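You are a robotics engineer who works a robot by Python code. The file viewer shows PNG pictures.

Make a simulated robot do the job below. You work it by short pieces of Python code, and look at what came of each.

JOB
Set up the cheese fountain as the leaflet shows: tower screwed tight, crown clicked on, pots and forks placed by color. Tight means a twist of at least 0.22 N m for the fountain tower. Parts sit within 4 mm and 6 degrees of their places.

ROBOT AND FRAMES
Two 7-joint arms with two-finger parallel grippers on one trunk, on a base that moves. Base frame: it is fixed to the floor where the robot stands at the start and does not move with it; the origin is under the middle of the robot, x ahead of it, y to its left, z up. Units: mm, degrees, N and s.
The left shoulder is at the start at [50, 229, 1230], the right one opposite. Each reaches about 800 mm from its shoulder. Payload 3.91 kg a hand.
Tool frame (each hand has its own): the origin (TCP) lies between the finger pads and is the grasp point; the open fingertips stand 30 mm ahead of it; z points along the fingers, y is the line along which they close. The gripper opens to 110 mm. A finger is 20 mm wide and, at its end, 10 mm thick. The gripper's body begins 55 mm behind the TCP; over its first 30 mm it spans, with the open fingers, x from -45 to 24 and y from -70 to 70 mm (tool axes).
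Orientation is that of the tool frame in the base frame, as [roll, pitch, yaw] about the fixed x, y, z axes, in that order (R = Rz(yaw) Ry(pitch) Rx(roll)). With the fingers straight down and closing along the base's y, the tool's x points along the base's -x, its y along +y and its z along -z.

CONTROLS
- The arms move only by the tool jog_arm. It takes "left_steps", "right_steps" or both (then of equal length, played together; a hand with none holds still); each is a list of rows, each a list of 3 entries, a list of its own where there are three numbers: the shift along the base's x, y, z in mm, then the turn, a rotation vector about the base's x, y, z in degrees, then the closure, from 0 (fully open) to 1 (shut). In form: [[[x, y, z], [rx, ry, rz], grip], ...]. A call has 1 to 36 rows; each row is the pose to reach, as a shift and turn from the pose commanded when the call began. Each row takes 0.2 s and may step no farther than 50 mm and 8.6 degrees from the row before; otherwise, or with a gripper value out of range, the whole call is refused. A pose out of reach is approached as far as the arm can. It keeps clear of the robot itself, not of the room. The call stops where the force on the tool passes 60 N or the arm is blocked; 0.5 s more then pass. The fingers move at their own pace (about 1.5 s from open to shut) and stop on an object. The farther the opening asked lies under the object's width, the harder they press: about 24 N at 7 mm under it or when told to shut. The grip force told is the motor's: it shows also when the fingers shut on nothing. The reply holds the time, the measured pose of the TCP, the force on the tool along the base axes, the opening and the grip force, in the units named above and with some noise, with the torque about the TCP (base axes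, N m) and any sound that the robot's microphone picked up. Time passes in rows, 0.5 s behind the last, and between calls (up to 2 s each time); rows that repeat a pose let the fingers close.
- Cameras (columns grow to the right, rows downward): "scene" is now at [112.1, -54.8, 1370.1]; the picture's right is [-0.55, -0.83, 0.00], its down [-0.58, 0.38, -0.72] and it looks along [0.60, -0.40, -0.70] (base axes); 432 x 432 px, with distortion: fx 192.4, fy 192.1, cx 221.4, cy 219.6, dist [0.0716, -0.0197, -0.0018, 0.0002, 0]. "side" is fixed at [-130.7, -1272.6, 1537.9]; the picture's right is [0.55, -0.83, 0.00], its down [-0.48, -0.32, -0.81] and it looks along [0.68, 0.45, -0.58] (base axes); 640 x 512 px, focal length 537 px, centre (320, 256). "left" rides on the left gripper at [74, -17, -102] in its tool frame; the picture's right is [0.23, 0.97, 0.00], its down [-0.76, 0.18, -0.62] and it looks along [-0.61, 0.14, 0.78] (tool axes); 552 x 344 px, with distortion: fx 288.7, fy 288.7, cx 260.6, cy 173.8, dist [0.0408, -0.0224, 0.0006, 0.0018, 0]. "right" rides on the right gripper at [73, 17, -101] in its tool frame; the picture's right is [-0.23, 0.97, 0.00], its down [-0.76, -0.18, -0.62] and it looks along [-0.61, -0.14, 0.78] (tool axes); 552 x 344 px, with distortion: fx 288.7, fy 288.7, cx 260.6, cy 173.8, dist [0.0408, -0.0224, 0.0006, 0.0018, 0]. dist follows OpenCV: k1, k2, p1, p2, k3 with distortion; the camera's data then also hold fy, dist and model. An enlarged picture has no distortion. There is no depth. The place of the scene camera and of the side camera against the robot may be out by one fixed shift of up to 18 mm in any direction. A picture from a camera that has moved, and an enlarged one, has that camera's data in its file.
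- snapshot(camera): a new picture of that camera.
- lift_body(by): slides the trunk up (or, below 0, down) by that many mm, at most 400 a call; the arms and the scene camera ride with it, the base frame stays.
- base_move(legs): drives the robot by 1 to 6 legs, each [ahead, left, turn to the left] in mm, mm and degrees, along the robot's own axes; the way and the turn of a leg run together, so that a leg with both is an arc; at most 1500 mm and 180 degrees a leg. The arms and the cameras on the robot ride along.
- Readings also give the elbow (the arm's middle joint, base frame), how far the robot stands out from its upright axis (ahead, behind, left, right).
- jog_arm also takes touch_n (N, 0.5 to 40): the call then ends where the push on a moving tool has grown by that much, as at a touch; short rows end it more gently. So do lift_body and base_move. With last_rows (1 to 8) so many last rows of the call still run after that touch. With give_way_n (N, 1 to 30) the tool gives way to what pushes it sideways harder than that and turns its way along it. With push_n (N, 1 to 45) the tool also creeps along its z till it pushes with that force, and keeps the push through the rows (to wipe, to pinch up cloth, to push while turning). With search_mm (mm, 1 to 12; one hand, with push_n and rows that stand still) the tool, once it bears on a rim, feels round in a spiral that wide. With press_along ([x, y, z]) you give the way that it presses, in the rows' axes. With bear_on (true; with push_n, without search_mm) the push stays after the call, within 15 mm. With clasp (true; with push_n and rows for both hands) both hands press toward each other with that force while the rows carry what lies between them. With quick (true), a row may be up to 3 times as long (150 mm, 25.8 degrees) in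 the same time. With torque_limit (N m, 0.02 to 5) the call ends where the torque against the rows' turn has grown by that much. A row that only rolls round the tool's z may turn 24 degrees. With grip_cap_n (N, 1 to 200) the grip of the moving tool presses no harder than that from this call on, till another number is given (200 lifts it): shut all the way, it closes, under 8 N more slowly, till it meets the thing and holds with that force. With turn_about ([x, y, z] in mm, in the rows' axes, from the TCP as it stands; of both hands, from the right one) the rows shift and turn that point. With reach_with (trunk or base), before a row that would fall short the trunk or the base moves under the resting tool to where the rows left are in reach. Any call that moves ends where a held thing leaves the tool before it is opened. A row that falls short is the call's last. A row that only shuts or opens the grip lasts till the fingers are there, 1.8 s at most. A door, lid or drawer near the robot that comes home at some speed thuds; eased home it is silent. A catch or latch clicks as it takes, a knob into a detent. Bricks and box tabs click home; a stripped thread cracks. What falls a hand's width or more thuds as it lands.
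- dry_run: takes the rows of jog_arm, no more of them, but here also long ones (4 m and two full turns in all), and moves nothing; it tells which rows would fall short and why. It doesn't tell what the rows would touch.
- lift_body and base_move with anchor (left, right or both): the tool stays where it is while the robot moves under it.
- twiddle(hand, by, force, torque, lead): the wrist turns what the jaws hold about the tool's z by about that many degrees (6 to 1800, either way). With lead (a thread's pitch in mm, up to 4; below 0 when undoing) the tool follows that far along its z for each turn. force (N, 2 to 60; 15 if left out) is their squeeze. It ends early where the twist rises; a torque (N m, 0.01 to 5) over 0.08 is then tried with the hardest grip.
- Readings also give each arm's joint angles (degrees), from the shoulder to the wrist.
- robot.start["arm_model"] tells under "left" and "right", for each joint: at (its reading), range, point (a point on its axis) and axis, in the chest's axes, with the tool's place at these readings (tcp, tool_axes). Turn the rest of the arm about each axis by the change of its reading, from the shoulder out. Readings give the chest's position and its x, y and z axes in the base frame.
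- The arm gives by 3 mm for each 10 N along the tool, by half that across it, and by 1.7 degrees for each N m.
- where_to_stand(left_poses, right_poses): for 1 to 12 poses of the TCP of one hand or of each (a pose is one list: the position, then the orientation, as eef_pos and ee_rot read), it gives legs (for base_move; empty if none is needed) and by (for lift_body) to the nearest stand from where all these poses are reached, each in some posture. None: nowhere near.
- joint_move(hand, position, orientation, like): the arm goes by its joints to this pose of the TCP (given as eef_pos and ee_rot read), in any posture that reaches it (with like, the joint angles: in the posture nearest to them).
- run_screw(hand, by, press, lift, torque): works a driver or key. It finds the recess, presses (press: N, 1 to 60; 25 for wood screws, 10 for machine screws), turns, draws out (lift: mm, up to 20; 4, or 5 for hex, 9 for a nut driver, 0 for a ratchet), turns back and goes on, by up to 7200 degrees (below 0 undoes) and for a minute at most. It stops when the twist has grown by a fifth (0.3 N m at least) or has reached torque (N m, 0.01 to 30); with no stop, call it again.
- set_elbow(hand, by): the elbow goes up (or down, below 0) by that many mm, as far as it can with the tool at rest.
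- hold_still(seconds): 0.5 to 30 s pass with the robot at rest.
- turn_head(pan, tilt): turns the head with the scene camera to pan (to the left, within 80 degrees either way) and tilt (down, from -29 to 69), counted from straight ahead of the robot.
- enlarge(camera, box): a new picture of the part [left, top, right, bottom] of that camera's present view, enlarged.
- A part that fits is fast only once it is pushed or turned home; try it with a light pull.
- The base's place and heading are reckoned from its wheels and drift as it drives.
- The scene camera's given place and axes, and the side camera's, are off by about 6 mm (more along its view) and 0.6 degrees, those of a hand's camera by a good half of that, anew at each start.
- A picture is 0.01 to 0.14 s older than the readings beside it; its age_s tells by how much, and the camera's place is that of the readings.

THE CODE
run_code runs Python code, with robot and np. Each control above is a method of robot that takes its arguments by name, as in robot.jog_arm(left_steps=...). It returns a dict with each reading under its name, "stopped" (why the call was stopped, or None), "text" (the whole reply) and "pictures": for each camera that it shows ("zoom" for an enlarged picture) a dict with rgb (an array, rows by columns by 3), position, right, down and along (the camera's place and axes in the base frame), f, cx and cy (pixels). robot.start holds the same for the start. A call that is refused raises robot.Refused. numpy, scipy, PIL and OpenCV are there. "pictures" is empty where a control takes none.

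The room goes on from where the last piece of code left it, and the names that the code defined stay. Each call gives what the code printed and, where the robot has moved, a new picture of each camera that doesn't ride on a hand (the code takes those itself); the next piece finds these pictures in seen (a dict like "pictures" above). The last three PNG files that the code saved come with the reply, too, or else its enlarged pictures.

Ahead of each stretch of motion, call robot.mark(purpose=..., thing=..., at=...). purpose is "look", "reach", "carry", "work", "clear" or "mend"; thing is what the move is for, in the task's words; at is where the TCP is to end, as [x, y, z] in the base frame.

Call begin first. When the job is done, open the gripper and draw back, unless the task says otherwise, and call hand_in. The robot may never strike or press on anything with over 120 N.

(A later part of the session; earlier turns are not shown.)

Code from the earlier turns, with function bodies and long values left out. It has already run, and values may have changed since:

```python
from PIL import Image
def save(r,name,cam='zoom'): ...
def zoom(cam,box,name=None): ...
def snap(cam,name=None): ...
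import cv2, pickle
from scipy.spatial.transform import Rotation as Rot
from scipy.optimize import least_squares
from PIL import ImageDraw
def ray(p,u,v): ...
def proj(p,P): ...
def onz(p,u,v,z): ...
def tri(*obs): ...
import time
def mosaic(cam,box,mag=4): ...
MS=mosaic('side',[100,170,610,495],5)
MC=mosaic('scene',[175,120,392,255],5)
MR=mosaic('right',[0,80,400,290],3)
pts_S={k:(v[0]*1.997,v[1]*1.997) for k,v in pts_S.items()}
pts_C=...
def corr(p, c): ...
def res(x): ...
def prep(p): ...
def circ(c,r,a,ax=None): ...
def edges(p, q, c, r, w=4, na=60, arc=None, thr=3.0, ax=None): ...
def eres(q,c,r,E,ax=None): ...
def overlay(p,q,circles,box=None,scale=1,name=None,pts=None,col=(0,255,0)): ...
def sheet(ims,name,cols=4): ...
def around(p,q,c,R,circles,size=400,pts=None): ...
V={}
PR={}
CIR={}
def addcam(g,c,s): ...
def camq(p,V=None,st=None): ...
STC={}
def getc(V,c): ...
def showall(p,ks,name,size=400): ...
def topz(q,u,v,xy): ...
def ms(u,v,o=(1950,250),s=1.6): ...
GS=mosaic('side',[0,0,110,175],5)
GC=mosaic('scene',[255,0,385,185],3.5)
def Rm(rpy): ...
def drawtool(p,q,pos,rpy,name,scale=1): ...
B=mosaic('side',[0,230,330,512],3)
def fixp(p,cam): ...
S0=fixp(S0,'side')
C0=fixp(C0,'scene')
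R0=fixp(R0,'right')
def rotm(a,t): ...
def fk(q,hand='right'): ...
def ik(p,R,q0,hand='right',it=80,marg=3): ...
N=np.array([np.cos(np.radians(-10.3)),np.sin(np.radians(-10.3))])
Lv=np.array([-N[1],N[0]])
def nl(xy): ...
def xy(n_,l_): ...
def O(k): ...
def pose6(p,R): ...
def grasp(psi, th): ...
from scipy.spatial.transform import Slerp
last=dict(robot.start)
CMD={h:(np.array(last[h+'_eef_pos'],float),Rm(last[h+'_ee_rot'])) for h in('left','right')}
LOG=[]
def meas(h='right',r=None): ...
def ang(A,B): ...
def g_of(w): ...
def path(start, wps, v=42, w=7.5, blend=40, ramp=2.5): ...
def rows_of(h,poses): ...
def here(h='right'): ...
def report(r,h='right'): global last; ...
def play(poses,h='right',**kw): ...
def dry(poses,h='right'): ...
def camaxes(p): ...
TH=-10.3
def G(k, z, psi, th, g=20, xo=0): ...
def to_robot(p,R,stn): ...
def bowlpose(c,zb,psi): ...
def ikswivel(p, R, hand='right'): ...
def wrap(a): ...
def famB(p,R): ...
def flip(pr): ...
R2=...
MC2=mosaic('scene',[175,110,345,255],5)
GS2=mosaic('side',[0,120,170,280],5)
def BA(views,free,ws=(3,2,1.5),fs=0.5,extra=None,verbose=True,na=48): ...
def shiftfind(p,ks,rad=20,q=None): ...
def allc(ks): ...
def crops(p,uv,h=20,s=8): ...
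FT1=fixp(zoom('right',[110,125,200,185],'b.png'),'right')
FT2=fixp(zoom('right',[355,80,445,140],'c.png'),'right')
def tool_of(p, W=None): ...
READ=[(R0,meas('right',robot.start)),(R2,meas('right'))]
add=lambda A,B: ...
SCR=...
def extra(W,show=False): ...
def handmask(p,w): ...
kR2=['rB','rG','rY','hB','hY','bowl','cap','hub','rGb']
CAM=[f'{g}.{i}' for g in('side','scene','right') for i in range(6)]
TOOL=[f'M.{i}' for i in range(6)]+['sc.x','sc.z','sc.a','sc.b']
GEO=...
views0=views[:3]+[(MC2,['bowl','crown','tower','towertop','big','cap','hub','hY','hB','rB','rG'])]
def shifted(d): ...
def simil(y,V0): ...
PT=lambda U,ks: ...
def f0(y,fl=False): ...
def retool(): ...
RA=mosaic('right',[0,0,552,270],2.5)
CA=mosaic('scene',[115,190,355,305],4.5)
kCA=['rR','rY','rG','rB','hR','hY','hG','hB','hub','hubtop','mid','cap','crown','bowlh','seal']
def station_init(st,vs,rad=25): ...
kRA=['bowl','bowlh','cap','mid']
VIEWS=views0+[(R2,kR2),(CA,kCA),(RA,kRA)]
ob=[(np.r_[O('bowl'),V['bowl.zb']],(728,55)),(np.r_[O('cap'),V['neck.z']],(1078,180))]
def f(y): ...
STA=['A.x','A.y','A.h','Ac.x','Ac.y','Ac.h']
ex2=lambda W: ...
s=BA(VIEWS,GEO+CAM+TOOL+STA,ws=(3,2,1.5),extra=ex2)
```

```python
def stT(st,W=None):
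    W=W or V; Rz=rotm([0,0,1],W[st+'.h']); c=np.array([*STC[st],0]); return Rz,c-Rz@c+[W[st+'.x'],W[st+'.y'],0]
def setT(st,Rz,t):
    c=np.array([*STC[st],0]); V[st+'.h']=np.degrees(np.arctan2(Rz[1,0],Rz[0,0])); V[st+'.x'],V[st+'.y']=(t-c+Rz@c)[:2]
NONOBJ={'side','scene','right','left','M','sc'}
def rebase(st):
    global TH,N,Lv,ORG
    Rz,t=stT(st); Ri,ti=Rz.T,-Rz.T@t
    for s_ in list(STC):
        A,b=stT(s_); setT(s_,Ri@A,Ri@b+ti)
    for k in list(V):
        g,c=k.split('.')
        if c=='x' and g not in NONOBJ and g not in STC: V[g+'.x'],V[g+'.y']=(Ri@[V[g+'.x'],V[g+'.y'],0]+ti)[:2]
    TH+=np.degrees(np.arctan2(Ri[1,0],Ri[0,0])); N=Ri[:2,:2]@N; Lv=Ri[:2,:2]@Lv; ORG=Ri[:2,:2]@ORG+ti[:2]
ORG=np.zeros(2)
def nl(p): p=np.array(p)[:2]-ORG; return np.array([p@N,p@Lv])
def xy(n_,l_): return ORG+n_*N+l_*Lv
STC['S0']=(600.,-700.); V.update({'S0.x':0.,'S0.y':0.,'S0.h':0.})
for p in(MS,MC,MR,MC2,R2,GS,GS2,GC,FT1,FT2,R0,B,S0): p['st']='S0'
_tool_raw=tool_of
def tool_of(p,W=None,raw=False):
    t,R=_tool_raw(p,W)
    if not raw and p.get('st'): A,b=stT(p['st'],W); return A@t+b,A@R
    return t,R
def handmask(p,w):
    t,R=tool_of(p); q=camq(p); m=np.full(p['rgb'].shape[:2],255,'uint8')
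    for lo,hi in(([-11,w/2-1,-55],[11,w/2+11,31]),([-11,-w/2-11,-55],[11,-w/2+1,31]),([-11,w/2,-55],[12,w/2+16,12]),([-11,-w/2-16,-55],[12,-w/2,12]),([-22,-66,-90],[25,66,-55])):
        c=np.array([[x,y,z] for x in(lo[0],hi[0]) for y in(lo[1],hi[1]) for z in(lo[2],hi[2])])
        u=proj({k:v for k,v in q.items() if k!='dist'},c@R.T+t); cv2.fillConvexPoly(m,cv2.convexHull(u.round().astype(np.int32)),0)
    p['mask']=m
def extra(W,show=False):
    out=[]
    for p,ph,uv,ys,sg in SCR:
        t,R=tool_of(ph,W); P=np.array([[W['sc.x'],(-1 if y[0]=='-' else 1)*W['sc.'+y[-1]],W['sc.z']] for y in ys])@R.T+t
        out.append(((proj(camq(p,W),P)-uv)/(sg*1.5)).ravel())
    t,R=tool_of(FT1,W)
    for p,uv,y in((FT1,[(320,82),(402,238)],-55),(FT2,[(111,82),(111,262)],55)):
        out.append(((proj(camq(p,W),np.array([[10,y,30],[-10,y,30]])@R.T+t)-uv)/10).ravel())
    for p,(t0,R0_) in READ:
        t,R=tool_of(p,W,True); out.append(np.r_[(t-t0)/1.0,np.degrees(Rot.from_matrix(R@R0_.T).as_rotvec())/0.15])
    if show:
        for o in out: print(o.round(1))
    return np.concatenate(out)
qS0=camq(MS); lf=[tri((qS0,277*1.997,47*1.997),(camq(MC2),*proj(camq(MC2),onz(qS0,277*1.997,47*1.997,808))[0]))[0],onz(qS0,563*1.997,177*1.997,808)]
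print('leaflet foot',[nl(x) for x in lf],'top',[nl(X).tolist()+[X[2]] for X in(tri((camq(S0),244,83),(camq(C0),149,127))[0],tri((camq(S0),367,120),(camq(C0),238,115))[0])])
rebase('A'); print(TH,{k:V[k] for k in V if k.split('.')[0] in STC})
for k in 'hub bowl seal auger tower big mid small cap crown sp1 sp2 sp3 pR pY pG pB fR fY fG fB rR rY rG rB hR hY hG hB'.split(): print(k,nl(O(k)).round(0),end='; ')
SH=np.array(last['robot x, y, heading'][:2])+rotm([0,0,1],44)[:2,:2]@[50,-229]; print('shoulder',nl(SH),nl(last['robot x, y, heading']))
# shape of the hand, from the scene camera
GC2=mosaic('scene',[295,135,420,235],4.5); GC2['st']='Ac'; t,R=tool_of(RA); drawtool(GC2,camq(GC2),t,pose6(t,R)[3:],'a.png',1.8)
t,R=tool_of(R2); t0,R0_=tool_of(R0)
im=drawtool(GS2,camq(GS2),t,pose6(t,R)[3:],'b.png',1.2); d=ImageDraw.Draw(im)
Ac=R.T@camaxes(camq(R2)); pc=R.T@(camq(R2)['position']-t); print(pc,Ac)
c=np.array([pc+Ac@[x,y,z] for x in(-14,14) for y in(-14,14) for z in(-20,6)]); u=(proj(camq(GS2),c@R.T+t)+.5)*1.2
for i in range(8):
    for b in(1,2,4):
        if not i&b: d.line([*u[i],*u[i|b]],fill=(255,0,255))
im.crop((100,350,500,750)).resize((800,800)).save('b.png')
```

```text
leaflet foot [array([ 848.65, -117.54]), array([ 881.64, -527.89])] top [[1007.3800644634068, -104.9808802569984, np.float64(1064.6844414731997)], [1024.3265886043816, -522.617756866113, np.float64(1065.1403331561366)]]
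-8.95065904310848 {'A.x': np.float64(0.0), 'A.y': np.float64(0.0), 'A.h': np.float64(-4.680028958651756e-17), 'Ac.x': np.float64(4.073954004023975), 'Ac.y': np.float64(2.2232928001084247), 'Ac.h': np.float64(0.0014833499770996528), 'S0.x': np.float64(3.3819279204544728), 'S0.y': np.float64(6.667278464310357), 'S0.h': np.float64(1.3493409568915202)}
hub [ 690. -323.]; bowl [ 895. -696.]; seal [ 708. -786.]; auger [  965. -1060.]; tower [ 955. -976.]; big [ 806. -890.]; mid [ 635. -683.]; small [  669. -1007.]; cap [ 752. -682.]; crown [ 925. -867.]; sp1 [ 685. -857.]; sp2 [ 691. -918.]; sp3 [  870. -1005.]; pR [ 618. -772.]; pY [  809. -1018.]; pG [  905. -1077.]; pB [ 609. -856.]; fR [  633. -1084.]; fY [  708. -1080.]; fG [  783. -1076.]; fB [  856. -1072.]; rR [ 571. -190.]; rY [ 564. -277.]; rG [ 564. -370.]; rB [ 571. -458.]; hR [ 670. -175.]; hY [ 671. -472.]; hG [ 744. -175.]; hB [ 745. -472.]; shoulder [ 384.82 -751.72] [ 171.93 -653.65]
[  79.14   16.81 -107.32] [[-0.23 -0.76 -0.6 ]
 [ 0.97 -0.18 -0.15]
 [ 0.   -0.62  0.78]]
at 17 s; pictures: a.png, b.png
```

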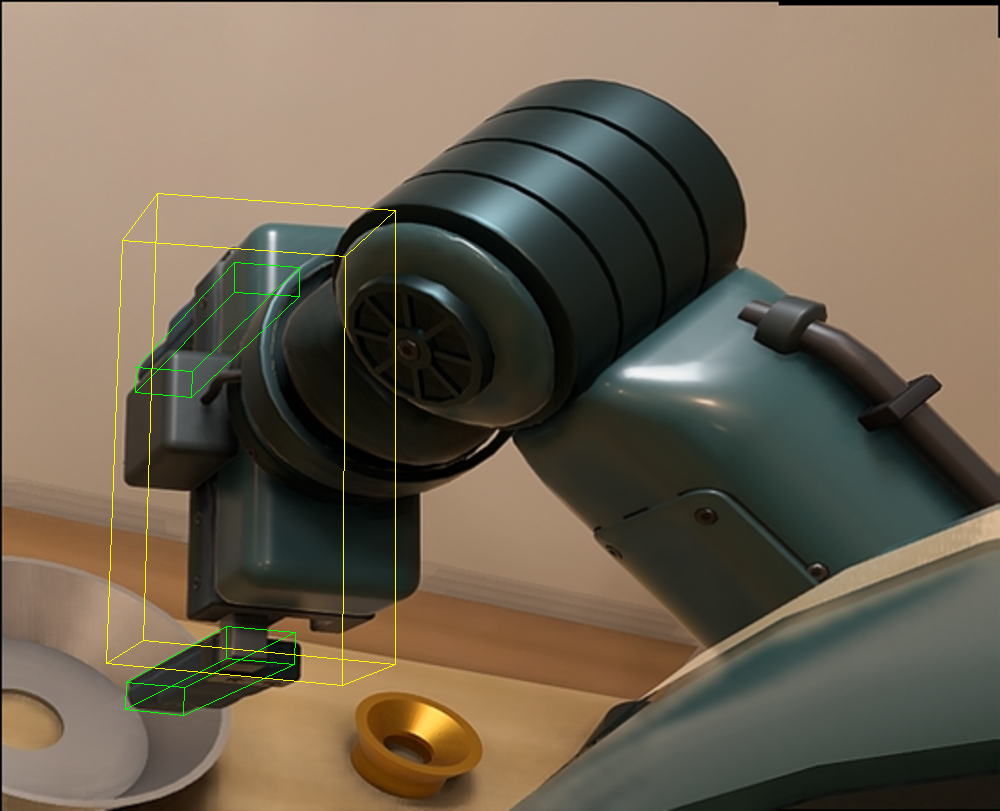

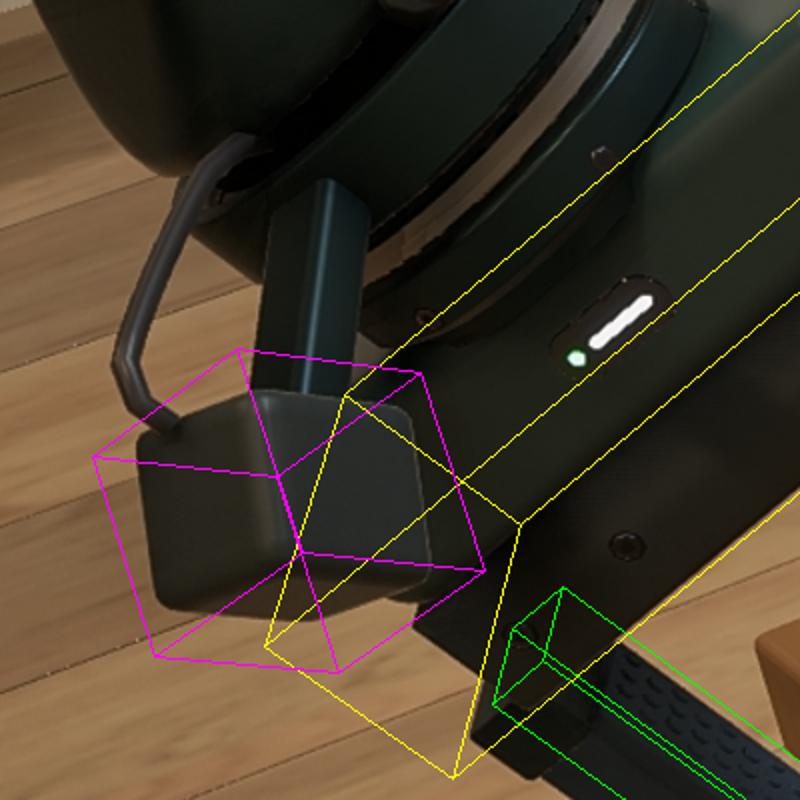

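```python
V['table.z']=805.5; V['sp.ri']=15.8
def boxpts(lo,hi,st=5):
    g=np.stack(np.meshgrid(*[np.linspace(a,b,max(2,int(np.ceil((b-a)/st))+1)) for a,b in zip(lo,hi)],indexing='ij'),-1).reshape(-1,3)
    return g[(np.isclose(g,lo)|np.isclose(g,hi)).any(1)]
BODY=dict(rail=boxpts([-24,-64,-100],[24,64,-55]),bump=boxpts([-45,-45,-100],[-24,45,-62]),cam=boxpts([-13,-13,-20],[13,13,6],4)@Ac.T+pc,brk=boxpts([30,0,-135],[75,25,-108]),
  flange=np.vstack([circ([0,0,z],40,np.linspace(0,6.28,36)) for z in(-100,-112,-125,-140)]))
def handpts(w):
    f=np.vstack([boxpts([-10,w/2,10],[10,w/2+10,30],2.5),boxpts([-10.5,w/2,-55],[10.5,w/2+16,10],3.5)])
    return dict(BODY,fing=np.vstack([f,f*[1,-1,1]]))
def shape(k):
    # stack of (r, z0, z1) over the part's foot
    if k=='bowl': return [(63+23*(i+1)/6,35.4*i/6,35.4*(i+1)/6) for i in range(6)]
    if k=='seal': return [(28.7,0,8.3)]
    if k=='auger': return [(10,0,169)]
    if k=='tower': return [(27.7,0,24.5),(14.7,24,191.5)]
    if k in('big','mid','small','cap'): R_=V[k+'.r']; return [(R_-(R_-20)*i/8,17.8*i/8,17.8*(i+1)/8) for i in range(8)]+[(19.9,0,27.5)]
    if k=='crown': return [(21,0,12),(26.7,12,23.5)]
    if k[:2]=='sp': return [(20.8,0,13.7)]
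    if k[0]=='p': return [(23.8,0,46)]
    if k[0]=='f': return [(2,0,98),(7.5,95,147)]
AT={k:np.r_[O(k),V['tray.z']] for k in 'bowl seal auger tower big mid small cap crown sp1 sp2 sp3 pR pY pG pB fR fY fG fB'.split()}
def obstacles(skip=()):
    ob=[(k,*c[:2],r,c[2]+a,c[2]+b) for k,c in AT.items() if k not in skip for r,a,b in shape(k)]
    ob+=[('base',*O('hub'),65.5,800,866.5),('hub',*O('hub'),19.9,800,893),('hub',*O('hub'),4,800,909)]
    for c in 'RYGB': ob+=[('r'+c,*O('r'+c),28.9,800,829),('h'+c,*O('h'+c),9,800,864.5),('stand'+c,*O('f'+c),11.5,800,860)]
    return [o for o in ob if o[0] not in skip]
def clear_pts(P,rad,ob):
    A=np.array([o[1:] for o in ob]); dr=np.linalg.norm(P[:,None,:2]-A[None,:,:2],axis=2)-A[:,2]; dz=np.maximum(P[:,None,2]-A[:,4],A[:,3]-P[:,None,2])
    d=(np.where((dr>0)&(dz>0),np.hypot(dr,dz),np.maximum(dr,dz))-np.reshape(rad,(-1,1))).min(0); out={}
    for o,x in zip(ob,d): out[o[0]]=min(out.get(o[0],1e9),x)
    n_=(P[:,:2]-ORG)@N; l_=(P[:,:2]-ORG)@Lv; rad=np.broadcast_to(rad,n_.shape)
    m=n_>480-rad
    if m.any(): out['table']=(P[m,2]-rad[m]-np.where(l_[m]>-605,815.2,810.3)).min()
    m=(l_>-540-rad)&(l_<-100+rad)&(P[:,2]<1085+rad)
    if m.any(): out['leaflet']=((865+(P[m,2]-806)*0.54-n_[m])*0.88-rad[m]).min()
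    return out
def chest():
    x,y,h=last['robot x, y, heading']; return np.array([x,y,last['chest position'][2]]),rotm([0,0,1],h)
def check(poses,skip=(),held=None,lim=15,arm=True,wmin=0,q0=None):
    ob=obstacles(skip); best={}; c,Rz=chest(); q=np.array(q0 if q0 is not None else last['right_joint angles']); qs=[]; prev=None; dense=[]
    for p,R,g in poses:
        if prev is not None:
            m=int(np.linalg.norm(p-prev[0])/12); sl=Slerp([0,1],Rot.from_matrix([prev[1],R]))
            for t in np.arange(1,m+1)/(m+1): dense.append((prev[0]+(p-prev[0])*t,sl(t).as_matrix(),prev[2]+(g-prev[2])*t))
        dense.append((p,R,g)); prev=(p,R,g)
    emax=0
    for i,(p,R,g) in enumerate(dense):
        parts={k:(v@R.T+p,0) for k,v in handpts(max(wmin,110*(1-g))).items()}
        if held is not None: parts['held']=(held@R.T+p,0)
        if arm:
            q,e=ik(Rz.T@(p-c),Rz.T@R,q,it=15,marg=1); emax=max(emax,e); qs.append(q); pts=fk(q)[2]@Rz.T+c
            parts['arm']=(np.vstack([np.linspace(pts[3],pts[5],8),np.linspace(pts[1],pts[3],5)]),np.array([68,60,52,50,50,50,50,58]+[70,60,60,60,68]))
        for nm,(P,rad) in parts.items():
            for k,d in clear_pts(P,rad,ob).items():
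                if d<best.get((nm,k),(1e9,))[0]: best[(nm,k)]=(d,round(i/len(dense),2))
    print('clear:',', '.join(f'{a}-{b} {d:.1f}@{t}' for (a,b),(d,t) in sorted(best.items(),key=lambda x:x[1][0]) if d<(lim if a!='arm' else 45)))
    if arm: qs=np.array(qs); print('joints end',qs[-1].round(0),'min',qs.min(0).round(0),'max',qs.max(0).round(0),'err',round(emax,1)); return qs[-1]
def heldpts(k,foot,p,R):
    P=np.vstack([circ(np.array(foot)+[0,0,z],r,np.linspace(0,6.28,30)) for r,a,b in shape(k) for z in np.linspace(a,b,max(2,int((b-a)/12)))]); return (P-p)@R
def mark(purpose,thing,p): robot.mark(purpose=purpose,thing=thing,at=[round(float(x),1) for x in p])
UP=np.array([0,0,1.])
def bowlR(az):
    a=np.array([np.cos(np.radians(az)),np.sin(np.radians(az)),0]); t=np.radians(34.7)
    z=a*np.sin(t)-UP*np.cos(t); x=-np.cross(UP,a); return a,np.stack([x,np.cross(z,x),z],1)
a,Rg=bowlR(2); pg=np.r_[O('bowl'),V['bowl.z']]-83.25*a-8*Rg[:,2]; print(pg)
P1=path(here(),[(pg-60*Rg[:,2]+[0,0,15],Rg,g_of(24)),(pg-30*Rg[:,2],Rg,g_of(20)),(pg,Rg,g_of(20))],v=22,ramp=3)
check(P1); dry(P1);
```

```text
[ 675.15 -837.53  852.23]
clear: fing-bowl -2.9@0.95, fing-table 5.9@0.95
joints end [-27.  39.  24. 109.  22. -65. -49.] min [-33.  39.  24. 109.  22. -91. -49.] max [-27.  49.  42. 128.  38. -65. -47.] err 0.2
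12 rows: every row is in reach
at 17 s; pictures: scene, side
```

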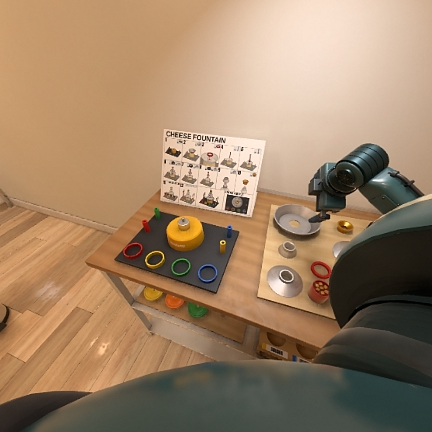

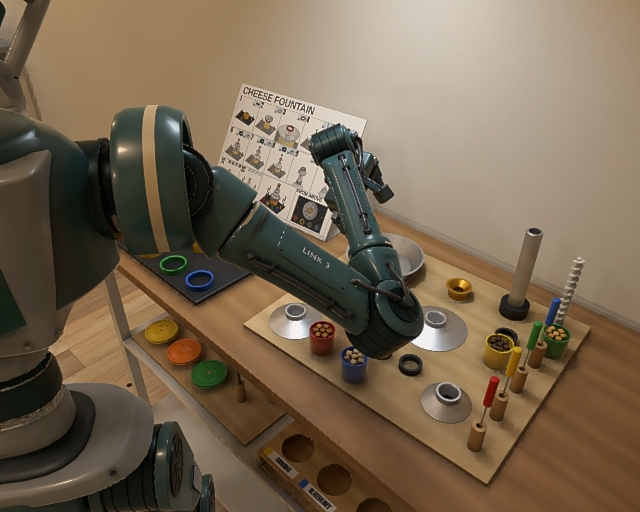

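```python
def look(box=[60,0,460,250],mag=2.5,w=None):
    p=mosaic('right',box,mag); handmask(p,w if w is not None else last['right_width']); p['ws']=1.3; READ.append((p,meas('right')))
    t,R=tool_of(p); print('tool',t.round(2),'minus cmd',(t-CMD['right'][0]).round(2),np.degrees(Rot.from_matrix(R@CMD['right'][1].T).as_rotvec()).round(2)); return p
mark('reach','bowl',pg)
r=play(path(here(),[(pg-65*Rg[:,2]+[0,0,15],Rg,g_of(24)),(pg-32*Rg[:,2],Rg,g_of(20))],v=24,ramp=2.5))
R3=look([0,0,552,250])
k3=['bowl','bowlh','cap']
print(shiftfind(R3,['bowl','bowlh'],8)); overlay(R3,camq(R3),allc(k3+['hB','hY']),name='a.png');
```

```text
t 19.3 stop: None | eef_pos=[658.7, -839.0, 878.1] ee_rot=[-145.3, -0.1, -88.1] wrist_force=[-0.3, 0.2, -0.2] ft_torque=[0.01, -0.01, 0.01] width=20.8 grip_force=0.1 joint angles=[-30.8, 38.5, 27.2, 116.1, 22.7, -69.7, -47.5] elbow=[315.9, -1028.5, 1016.3] chest z 1228.0 {"right joints allow a turn about the tool's z of": [130.0, -160.0]}
tool [ 659.05 -839.2   876.35] minus cmd [ 2.1  -1.03 -2.19] [-0.11 -0.   -0.19]
(np.float64(3.860506286867193), 1, -7)
at 19 s; pictures: scene, side, a.png
```

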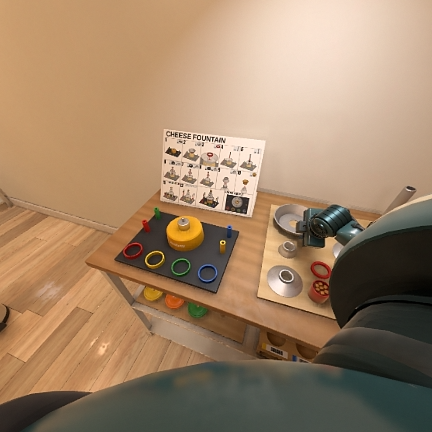

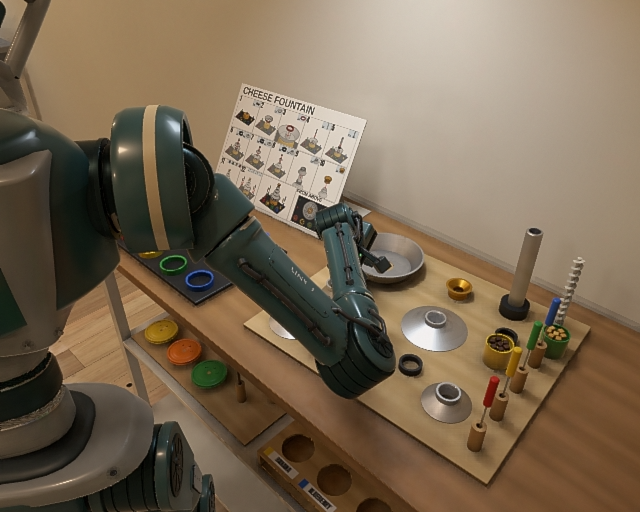

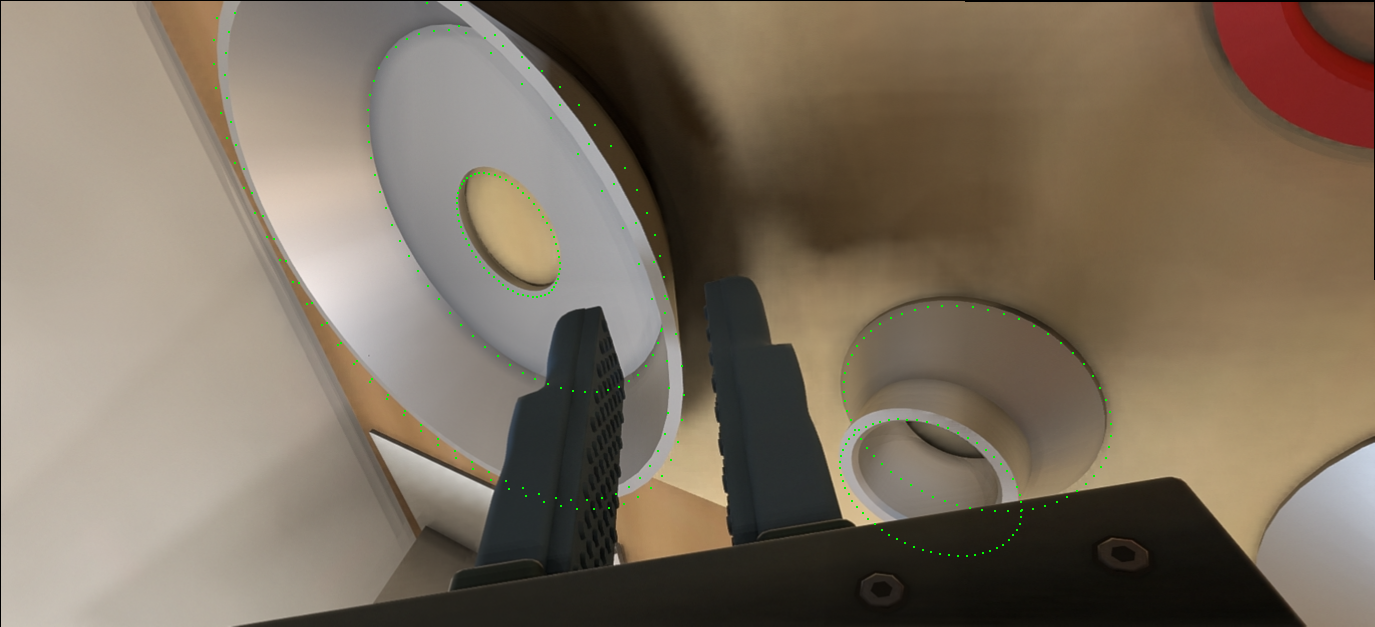

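```python
def moved(q,y,c=None):
    # camera q shifted by y[:3] and turned by y[3:] (base axes, deg) about c
    Rd=Rot.from_rotvec(np.radians(y[3:6])).as_matrix(); o=dict(q); c=q['position'] if c is None else c
    o['position']=c+Rd@(q['position']-c)+y[:3]
    for k in('right','down','along'): o[k]=Rd@q[k]
    return o
def getE(p,q,c,r,w,arc=None,ax=None,na=72):
    E=edges(p,q,c,r,w=w,arc=arc,na=na,ax=ax)
    if len(E) and 'mask' in p: E=E[p['mask'][E[:,2].round().astype(int).clip(0,p['mask'].shape[0]-1),E[:,1].round().astype(int).clip(0,p['mask'].shape[1]-1)]>0]
    return E
def rob(e,fs=0.6): e=e/fs; return np.sign(e)*np.sqrt(np.log1p(e*e))*0.5
def locate(p,ks,sr=0.1,ws=(4,3,2),rad=12,say=True):
    # true tool pose from the picture: returns pose in the map
    q0=camq(p); t,R=tool_of(p); y=np.zeros(6); cs=[(getc(V,c),c[3]) for k in ks for c in CIR[k]]
    if rad:
        _,dx,dy=shiftfind(p,ks,rad); dist=np.mean([(c[0][0]-q0['position'])@q0['along'] for c in cs]); y[:3]=-(dx*q0['right']+dy*q0['down'])*dist/q0['f']
    for w in ws:
        q=moved(q0,y,t); ob=[(c,r,getE(p,q,c,r,w,arc)) for (c,r),arc in cs]; ob=[o for o in ob if len(o[2])]
        ee=lambda y:np.concatenate([eres(moved(q0,y,t),*o) for o in ob])
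        s=least_squares(lambda y:np.r_[rob(ee(y)),y[:3]/3,y[3:]/sr],y); y=s.x
    sd=np.sqrt(np.diag(np.linalg.pinv(s.jac.T@s.jac))); p['q']=moved(q0,y,t); p['tool']=(t+y[:3],Rot.from_rotvec(np.radians(y[3:])).as_matrix()@R)
    if say: print('located: off',y.round(2),'sd',sd.round(2),'res',round(float(np.median(np.abs(ee(y)))),2),'n',len(ee(y)),'tool',p['tool'][0].round(2))
    return p['tool']
for sr in(0.02,0.3):
    locate(R3,k3,sr); locate(RA,kRA,sr); locate(R2,kR2,sr); locate(MR,views0[2][1],sr)
print('true step',R3['tool'][0]-RA['tool'][0],'commanded',pg-32*Rg[:,2]-tool_of(RA)[0],'read',np.array(LOG[-1]['right_eef_pos'])-LOG[-2]['right_eef_pos'])
for p,L in((RA,LOG[-2]),(R3,LOG[-1])):
    t,R,_,_=fk(L['right_joint angles']); A=np.array(L['chest axes']).T; print('fk+chest',A@t+L['chest position'],'cam',tool_of(p)[0],'read',L['right_eef_pos'],'chest',L['chest position'],L['robot x, y, heading'])
overlay(R3,R3['q'],allc(k3),name='a.png');
```

```text
located: off [-1.36  0.87  2.31  0.01  0.   -0.01] sd [0.06 0.06 0.07 0.02 0.02 0.02] res 0.14 n 262 tool [ 657.69 -838.33  878.65]
located: off [-0.03 -0.02  0.08  0.   -0.    0.  ] sd [0.08 0.09 0.12 0.02 0.02 0.02] res 0.1 n 303 tool [ 657.27 -830.03 1018.29]
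located: off [-0.42 -0.01  0.5   0.02  0.   -0.05] sd [0.16 0.12 0.17 0.02 0.02 0.02] res 0.27 n 749 tool [ 327.51 -524.39 1019.36]
located: off [-0.04 -0.01 -0.03  0.   -0.01  0.01] sd [0.12 0.1  0.13 0.01 0.02 0.01] res 0.19 n 1247 tool [ 344.88 -398.25 1146.75]
located: off [-1.38  0.79  2.31  0.09 -0.   -0.03] sd [0.06 0.13 0.11 0.06 0.04 0.04] res 0.13 n 262 tool [ 657.67 -838.41  878.65]
located: off [-0.02 -0.14  0.08  0.03  0.    0.  ] sd [0.21 0.44 0.17 0.12 0.06 0.04] res 0.11 n 303 tool [ 657.28 -830.15 1018.29]
located: off [-0.18  0.8  -0.67 -0.01 -0.16 -0.21] sd [0.21 0.23 0.35 0.04 0.06 0.03] res 0.18 n 744 tool [ 327.75 -523.57 1018.18]
located: off [-0.27 -0.07 -0.13  0.01 -0.04  0.02] sd [0.26 0.13 0.22 0.02 0.05 0.01] res 0.19 n 1245 tool [ 344.65 -398.31 1146.64]
true step [   0.39   -8.26 -139.64] commanded [  -0.36   -8.15 -139.67] read [  -1.    -8.3 -140.9]
fk+chest [ 659.14 -830.03 1017.9 ] cam [ 657.3  -830.01 1018.21] read [659.7, -830.7, 1019.0] chest [58.1, -681.3, 1228.0] [55.2, -680.1, 44.0]
fk+chest [ 659.18 -837.98  877.1 ] cam [ 659.05 -839.2   876.35] read [658.7, -839.0, 878.1] chest [58.1, -681.6, 1228.0] [55.3, -680.2, 44.0]
at 19 s; pictures: a.png
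```

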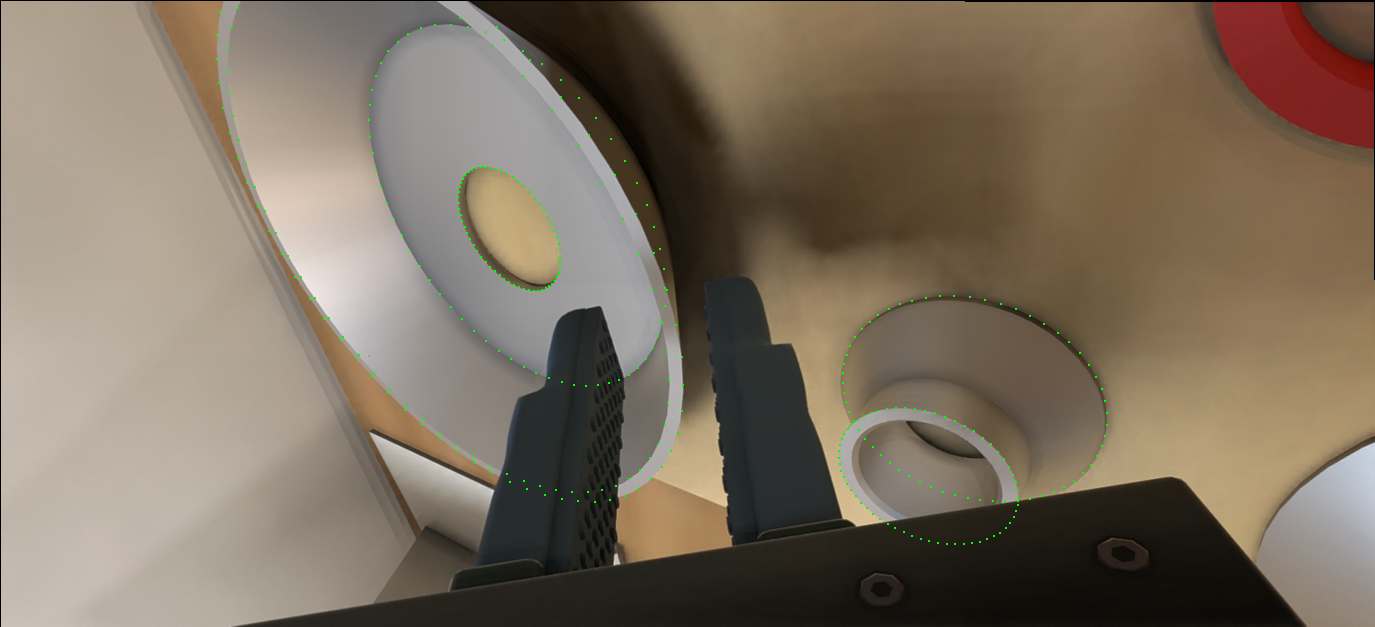

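```python
FT3=fixp(zoom('right',[212,100,304,157],'a.png'),'right')
im=np.array(FT3['rgb']).astype(float); Image.fromarray(((im/255)**0.55*255).astype('uint8')).resize((1104,694),Image.BICUBIC).save('a.png')
ims=[Image.fromarray(((np.array(p['rgb'])/255.)**0.55*255).astype('uint8')).resize((1104,694),Image.BICUBIC) for p in(FT1,FT2)]
ims[0].save('b.png'); ims[1].save('c.png')
```

```text
at 19 s; pictures: a.png, b.png, c.png
```

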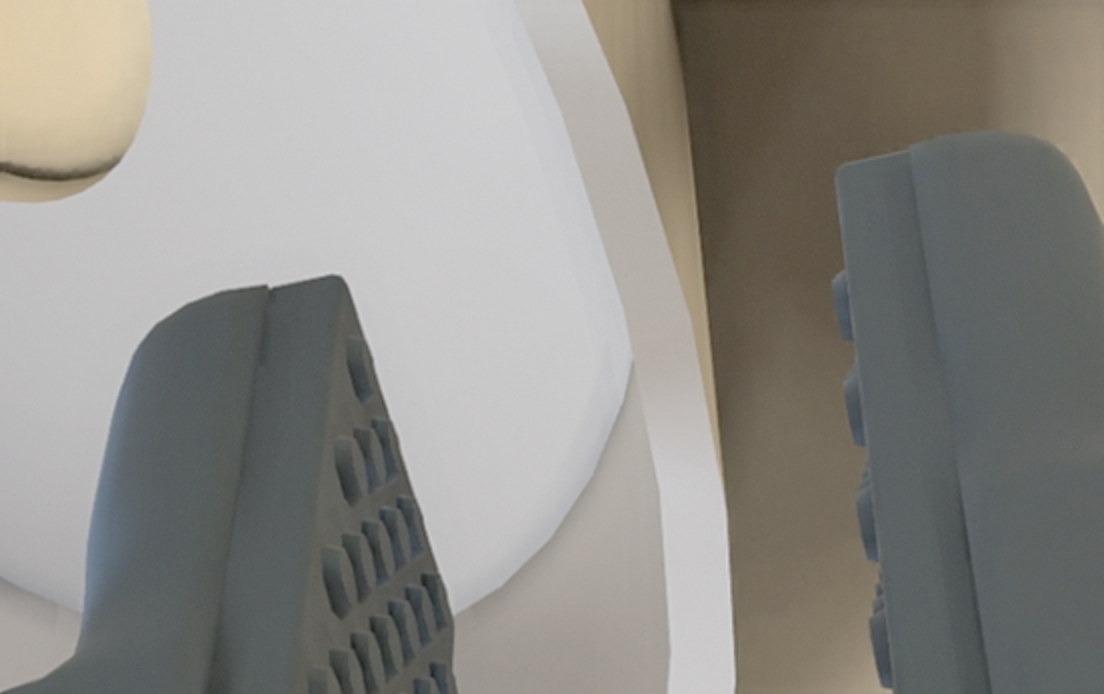

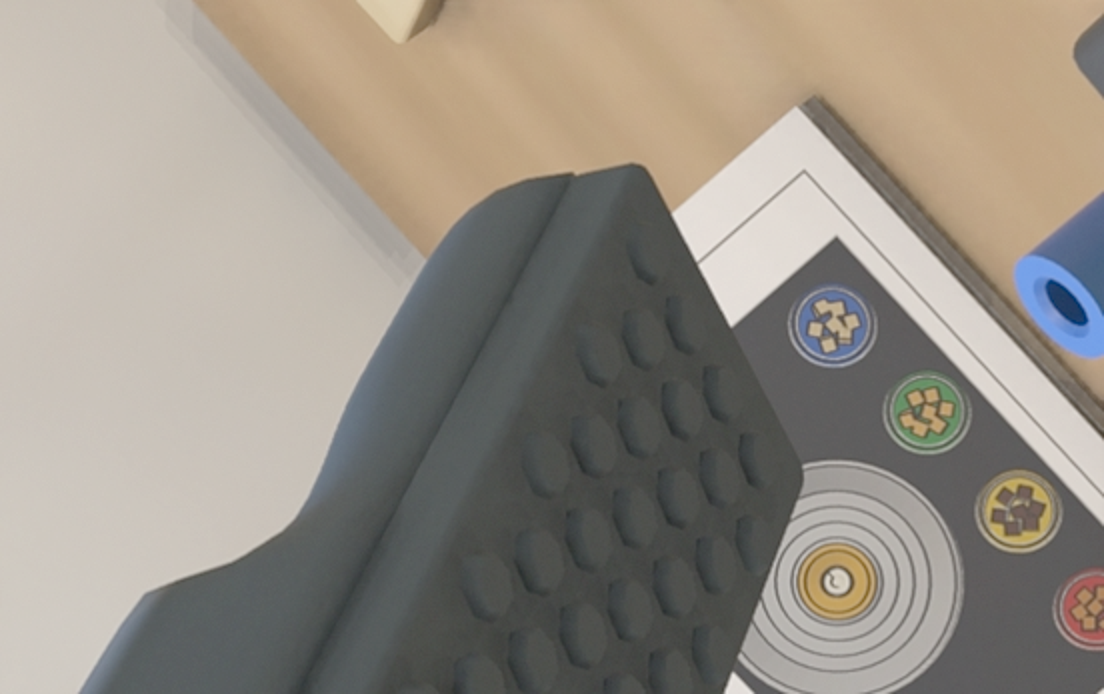

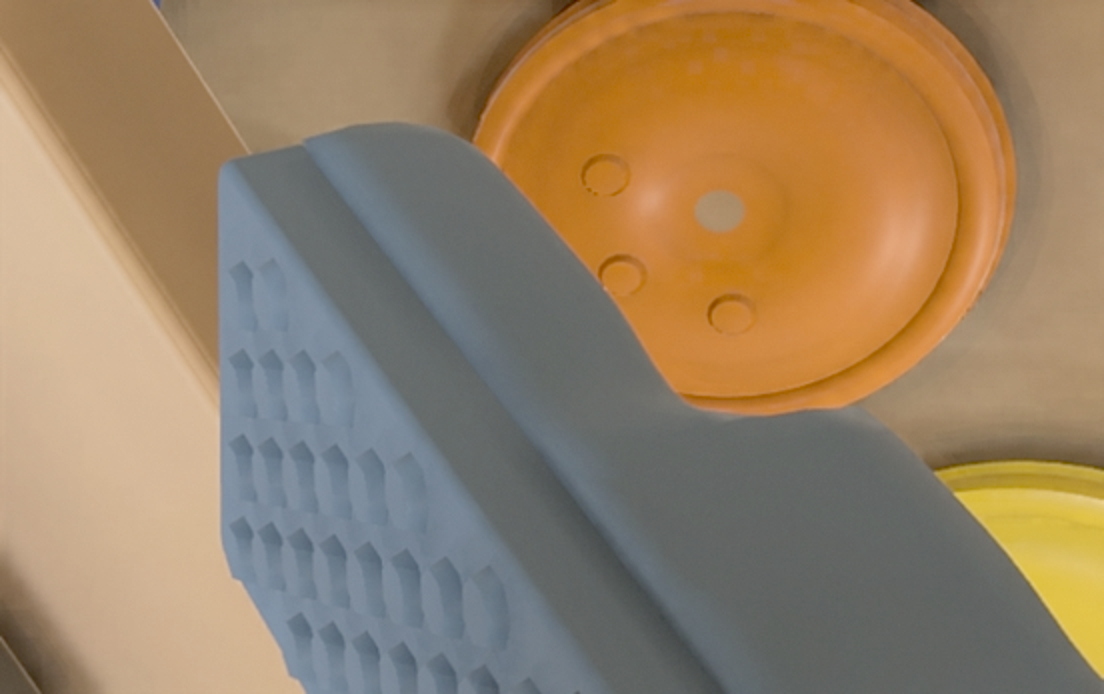

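```python
_camq0=camq; _tool1=tool_of; NOISE=[]
def addnoise(name,ps,y=None,sp=1.3,sr=0.08):
    NONOBJ.add(name)
    for i in range(6): V[f'{name}.{i}']=0. if y is None else float(y[i]); PR[f'{name}.{i}']=(0,sp if i<3 else sr); NOISE.append(f'{name}.{i}')
    for p in ps: p['id']=name
def nz(p,W): return np.array([W[f"{p['id']}.{i}"] for i in range(6)])
def camq(p,W=None):
    W=W or V; q=_camq0(p,W)
    if 'id' in p: q=moved(q,nz(p,W),_tool1(p,W)[0] if p['cam']=='right' else None)
    return q
def tool_of(p,W=None,raw=False):
    W=W or V; t,R=_tool1(p,W)
    if 'id' in p: y=nz(p,W); t=t+y[:3]; R=Rot.from_rotvec(np.radians(y[3:])).as_matrix()@R
    if raw and p.get('st'): A,b=stT(p['st'],W); t,R=A.T@(t-b),A.T@R
    return t,R
addnoise('n0',[MR,R0]); addnoise('n2',[R2,FT1,FT2]); addnoise('nA',[RA,READ[2][0]]); addnoise('n3',[R3,FT3],[-1.36,.87,2.31,0,0,0])
addnoise('c0',[MC,GC]); addnoise('c2',[MC2])
for k,m,s_ in(('pad.o',.5,.3),('pad.x',10,.3),('pad.z',30,.3)): V[k]=m; PR[k]=(m,s_); TOOL.append(k)
NONOBJ.add('pad')
CHAIN=[[(RA,(np.array([657.11,-829.88,1018.18]),Rm([-144.968,0.008,-87.699]))),(R3,CMD['right'])]]
def extra(W,show=False):
    out=[]
    for p,ph,uv,ys,sg in SCR:
        t,R=tool_of(ph,W); P=np.array([[W['sc.x'],(-1 if y[0]=='-' else 1)*W['sc.'+y[-1]],W['sc.z']] for y in ys])@R.T+t
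        out.append(((proj(camq(p,W),P)-uv)/sg).ravel())
    X,Z_,o=W['pad.x'],W['pad.z'],W['pad.o']
    for p,uv,P in((FT1,[(641,161),(806,478)],[[X,-54.95-o,Z_],[-X,-54.95-o,Z_]]),(FT2,[(218,165),(221,548)],[[X,54.95+o,Z_],[-X,54.95+o,Z_]]),(FT3,[(342,273),(835,166)],[[X,-10.4-o,Z_],[X,10.4+o,Z_]])):
        t,R=tool_of(p,W); out.append(((proj(camq(p,W),np.array(P)@R.T+t)-(np.array(uv)/2-.25))/2.5).ravel())
    out.append([(W['sc.x']-24.6)/0.5])
    for p,(t0,R0_) in READ:
        if 'id' in p: t,R=tool_of(p,W,True); out.append(np.r_[(t-t0)/1.0,np.degrees(Rot.from_matrix(R@R0_.T).as_rotvec())/0.12])
    for ch in CHAIN:
        d=np.array([np.r_[(tool_of(p,W)[0]-c[0])/0.5,np.degrees(Rot.from_matrix(tool_of(p,W)[1]@c[1].T).as_rotvec())/0.1] for p,c in ch]); out.append((d-d.mean(0)).ravel())
    out.append([W['Ac.h']/0.1])
    if show:
        for o in out: print(np.round(o,1))
    return np.concatenate(out)
VIEWS.append((R3,k3)); STA=['S0.x','S0.y','S0.h','Ac.x','Ac.y','Ac.h']
t0=time.time(); s=BA(VIEWS,GEO+CAM+TOOL+STA+NOISE,ws=(2,),extra=extra); print(time.time()-t0)
print({k:round(float(V[k]),2) for k in GEO}); print({k:(round(float(V[k]),2),round(float(s.sd[k]),2)) for k in CAM+TOOL+STA}); print(np.array([V[k] for k in NOISE]).reshape(-1,6)); extra(V,True);
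```

```text
side 0.12 {'pG': 0.69, 'seal': 0.54}
scene 0.16 {'pY': 0.89, 'pG': 0.66, 'rGb': 1.23}
right 0.2 {}
scene 0.15 {}
right 0.19 {}
scene 0.12 {}
right 0.09 {}
right 0.1 {}
17.776581287384033
{'hub.x': 619.95, 'hub.y': -432.77, 'hG.x': 697.07, 'hG.y': -293.65, 'hR.x': 623.27, 'hR.y': -282.08, 'hB.x': 651.01, 'hB.y': -589.11, 'hY.x': 577.2, 'hY.y': -577.57, 'rR.x': 522.42, 'rR.y': -281.4, 'rY.x': 502.01, 'rY.y': -367.0, 'rG.x': 487.49, 'rG.y': -459.62, 'rB.x': 480.88, 'rB.y': -547.41, 'mid.x': 508.99, 'mid.y': -781.42, 'cap.x': 625.13, 'cap.y': -797.93, 'seal.x': 565.42, 'seal.y': -894.44, 'big.x': 646.25, 'big.y': -1012.79, 'small.x': 492.16, 'small.y': -1107.6, 'sp1.x': 531.42, 'sp1.y': -961.17, 'sp2.x': 527.18, 'sp2.y': -1022.42, 'sp3.x': 691.6, 'sp3.y': -1136.85, 'pR.x': 477.76, 'pR.y': -866.54, 'pB.x': 456.21, 'pB.y': -948.5, 'pY.x': 629.45, 'pY.y': -1140.94, 'pG.x': 715.36, 'pG.y': -1214.31, 'crown.x': 767.68, 'crown.y': -1008.92, 'bowl.x': 764.95, 'bowl.y': -834.67, 'ring.z': 828.16, 'ring.ro': 29.02, 'ring.ri': 25.94, 'mat.z': 814.32, 'hold.z': 863.96, 'hold.ro': 8.98, 'seal.z': 817.68, 'seal.ro': 28.84, 'seal.ri': 21.05, 'sp.z': 823.09, 'sp.ro': 20.88, 'neck.z': 836.99, 'neck.ro': 19.97, 'skirt.z': 809.25, 'mid.r': 53.14, 'big.r': 63.96, 'small.r': 41.95, 'cap.r': 31.01, 'pot.z': 854.88, 'pot.ro': 23.9, 'crown.z': 833.03, 'crown.ro': 26.83, 'bowl.z': 845.03, 'bowl.ro': 85.71, 'bowl.ri': 81.59, 'tray.z': 809.37, 'hub.zb': 865.92, 'hub.r': 19.92, 'hub.z': 892.51, 'base.rt': 57.79, 'base.rb': 65.77, 'nut.z': 834.0, 'nut.r': 27.83, 'tower.z': 1001.7, 'tower.ri': 10.8, 'bowl.zb': 813.09, 'bowl.rh': 21.03, 'tower.x': 780.56, 'tower.y': -1122.05, 'bowl.rf': 59.5}
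{'side.0': (-3.57, 1.76), 'side.1': (6.52, 0.76), 'side.2': (14.74, 2.63), 'side.3': (0.12, 0.02), 'side.4': (-0.1, 0.07), 'side.5': (-0.11, 0.05), 'scene.0': (-0.29, 1.45), 'scene.1': (12.71, 0.93), 'scene.2': (6.61, 1.63), 'scene.3': (0.28, 0.04), 'scene.4': (0.6, 0.07), 'scene.5': (0.09, 0.07), 'right.0': (-1.5, 0.31), 'right.1': (-0.85, 0.39), 'right.2': (-9.16, 0.62), 'right.3': (0.06, 0.06), 'right.4': (-0.37, 0.06), 'right.5': (0.15, 0.06), 'M.0': (72.95, 0.28), 'M.1': (17.05, 0.28), 'M.2': (-100.89, 0.28), 'M.3': (-0.0, 0.06), 'M.4': (0.05, 0.07), 'M.5': (0.03, 0.06), 'sc.x': (23.74, 0.28), 'sc.z': (-64.16, 0.52), 'sc.a': (25.09, 0.09), 'sc.b': (45.71, 0.15), 'pad.o': (0.73, 0.14), 'pad.x': (9.76, 0.11), 'pad.z': (29.99, 0.3), 'S0.x': (3.04, 1.34), 'S0.y': (8.18, 1.54), 'S0.h': (1.29, 0.07), 'Ac.x': (5.7, 1.3), 'Ac.y': (2.26, 1.48), 'Ac.h': (-0.03, 0.07)}
[[-0.46  0.26  1.08  0.06 -0.    0.1 ]
 [-0.65 -0.02 -0.36  0.01 -0.12 -0.13]
 [ 1.12 -0.77  0.36 -0.03  0.01  0.  ]
 [-0.21  0.14  1.98  0.    0.01  0.02]
 [-0.03 -0.02 -0.05 -0.02 -0.01  0.01]
 [-0.03  0.06  0.18 -0.01 -0.    0.  ]]
[-0.1 -0.2 -0.3 -0.1 -0.1 -0.1 -0.1 -0. ]
[ 0.  -0.7 -0.2 -0.2 -0.3 -0.3]
[ 0.2  0.3  0.   0.2 -0.1 -0.2 -0.2 -0.1]
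[ 0.   0.2 -0.3  0.3 -0.1  0.   0.4 -0.2]
[ 0.5 -0.   0.5 -0.3]
[ 0.2 -0.4  0.1  0.8]
[ 0.2 -0.   0.2  0.2]
[-1.7]
[ 0.7 -0.2 -0.6 -0.7  0.9  0.1]
[-0.1 -0.  -1.2 -0.5 -0.6  0.3]
[-1.   0.2 -0.3 -0.   0.3  0.4]
[ 0.4  0.2  0.4  0.2 -0.1 -0.6]
[-0.6 -0.   0.6  0.3 -0.1  0.6  0.6  0.  -0.6 -0.3  0.1 -0.6]
[-0.3]
at 19 s; pictures: none, as the robot has not moved
```

```python
def refresh_tall():
    qS,qC,qC2=camq(MS),camq(MC),camq(MC2)
    for k in('fR','fY','fG','fB'): V[k+'.x'],V[k+'.y']=tri((qS,*pts_S[k]),(qC,*pts_C[k]))[0][:2]
    Xt=tri((qS,*ms(712,306)),(qC2,582+687/4-.5,24+187/4-.5))[0]; V['auger.x'],V['auger.y']=Xt[:2]; print('auger top',Xt)
refresh_tall()
for k in AT: AT[k]=np.r_[O(k),V['tray.z']]
CMD['right']=tool_of(R3)
a,Rg=bowlR(2); pg=np.r_[O('bowl'),V['bowl.z']]-83.65*a-8*Rg[:,2]; print(pg,Rg.T@(pg-CMD['right'][0]))
mark('reach','bowl',pg)
r=play(path(here(),[(pg,Rg,g_of(20))],v=14,ramp=2)+[(pg,Rg,1.0)])
R4=look([0,0,552,250]); overlay(R4,camq(R4),allc(k3),name='a.png');
```

```text
auger top [  776.88 -1206.77   978.51]
[ 676.8  -837.75  851.6 ] [-0.44  0.76 32.16]
t 21.1 stop: None | eef_pos=[676.3, -837.2, 852.8] ee_rot=[-145.3, 0.0, -87.9] wrist_force=[0.3, 0.0, 1.0] ft_torque=[-0.15, -0.01, 0.04] width=2.8 grip_force=24.1 joint angles=[-27.4, 39.0, 23.6, 109.4, 21.9, -65.2, -48.4] elbow=[327.3, -1020.5, 1010.2] chest z 1228.1 {"right joints allow a turn about the tool's z of": [170.0, -180.0]}
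tool [ 677.88 -838.23  852.27] minus cmd [ 1.09 -0.48  0.67] [-0.06 -0.07  0.2 ]
at 21 s; pictures: scene, side, a.png
```

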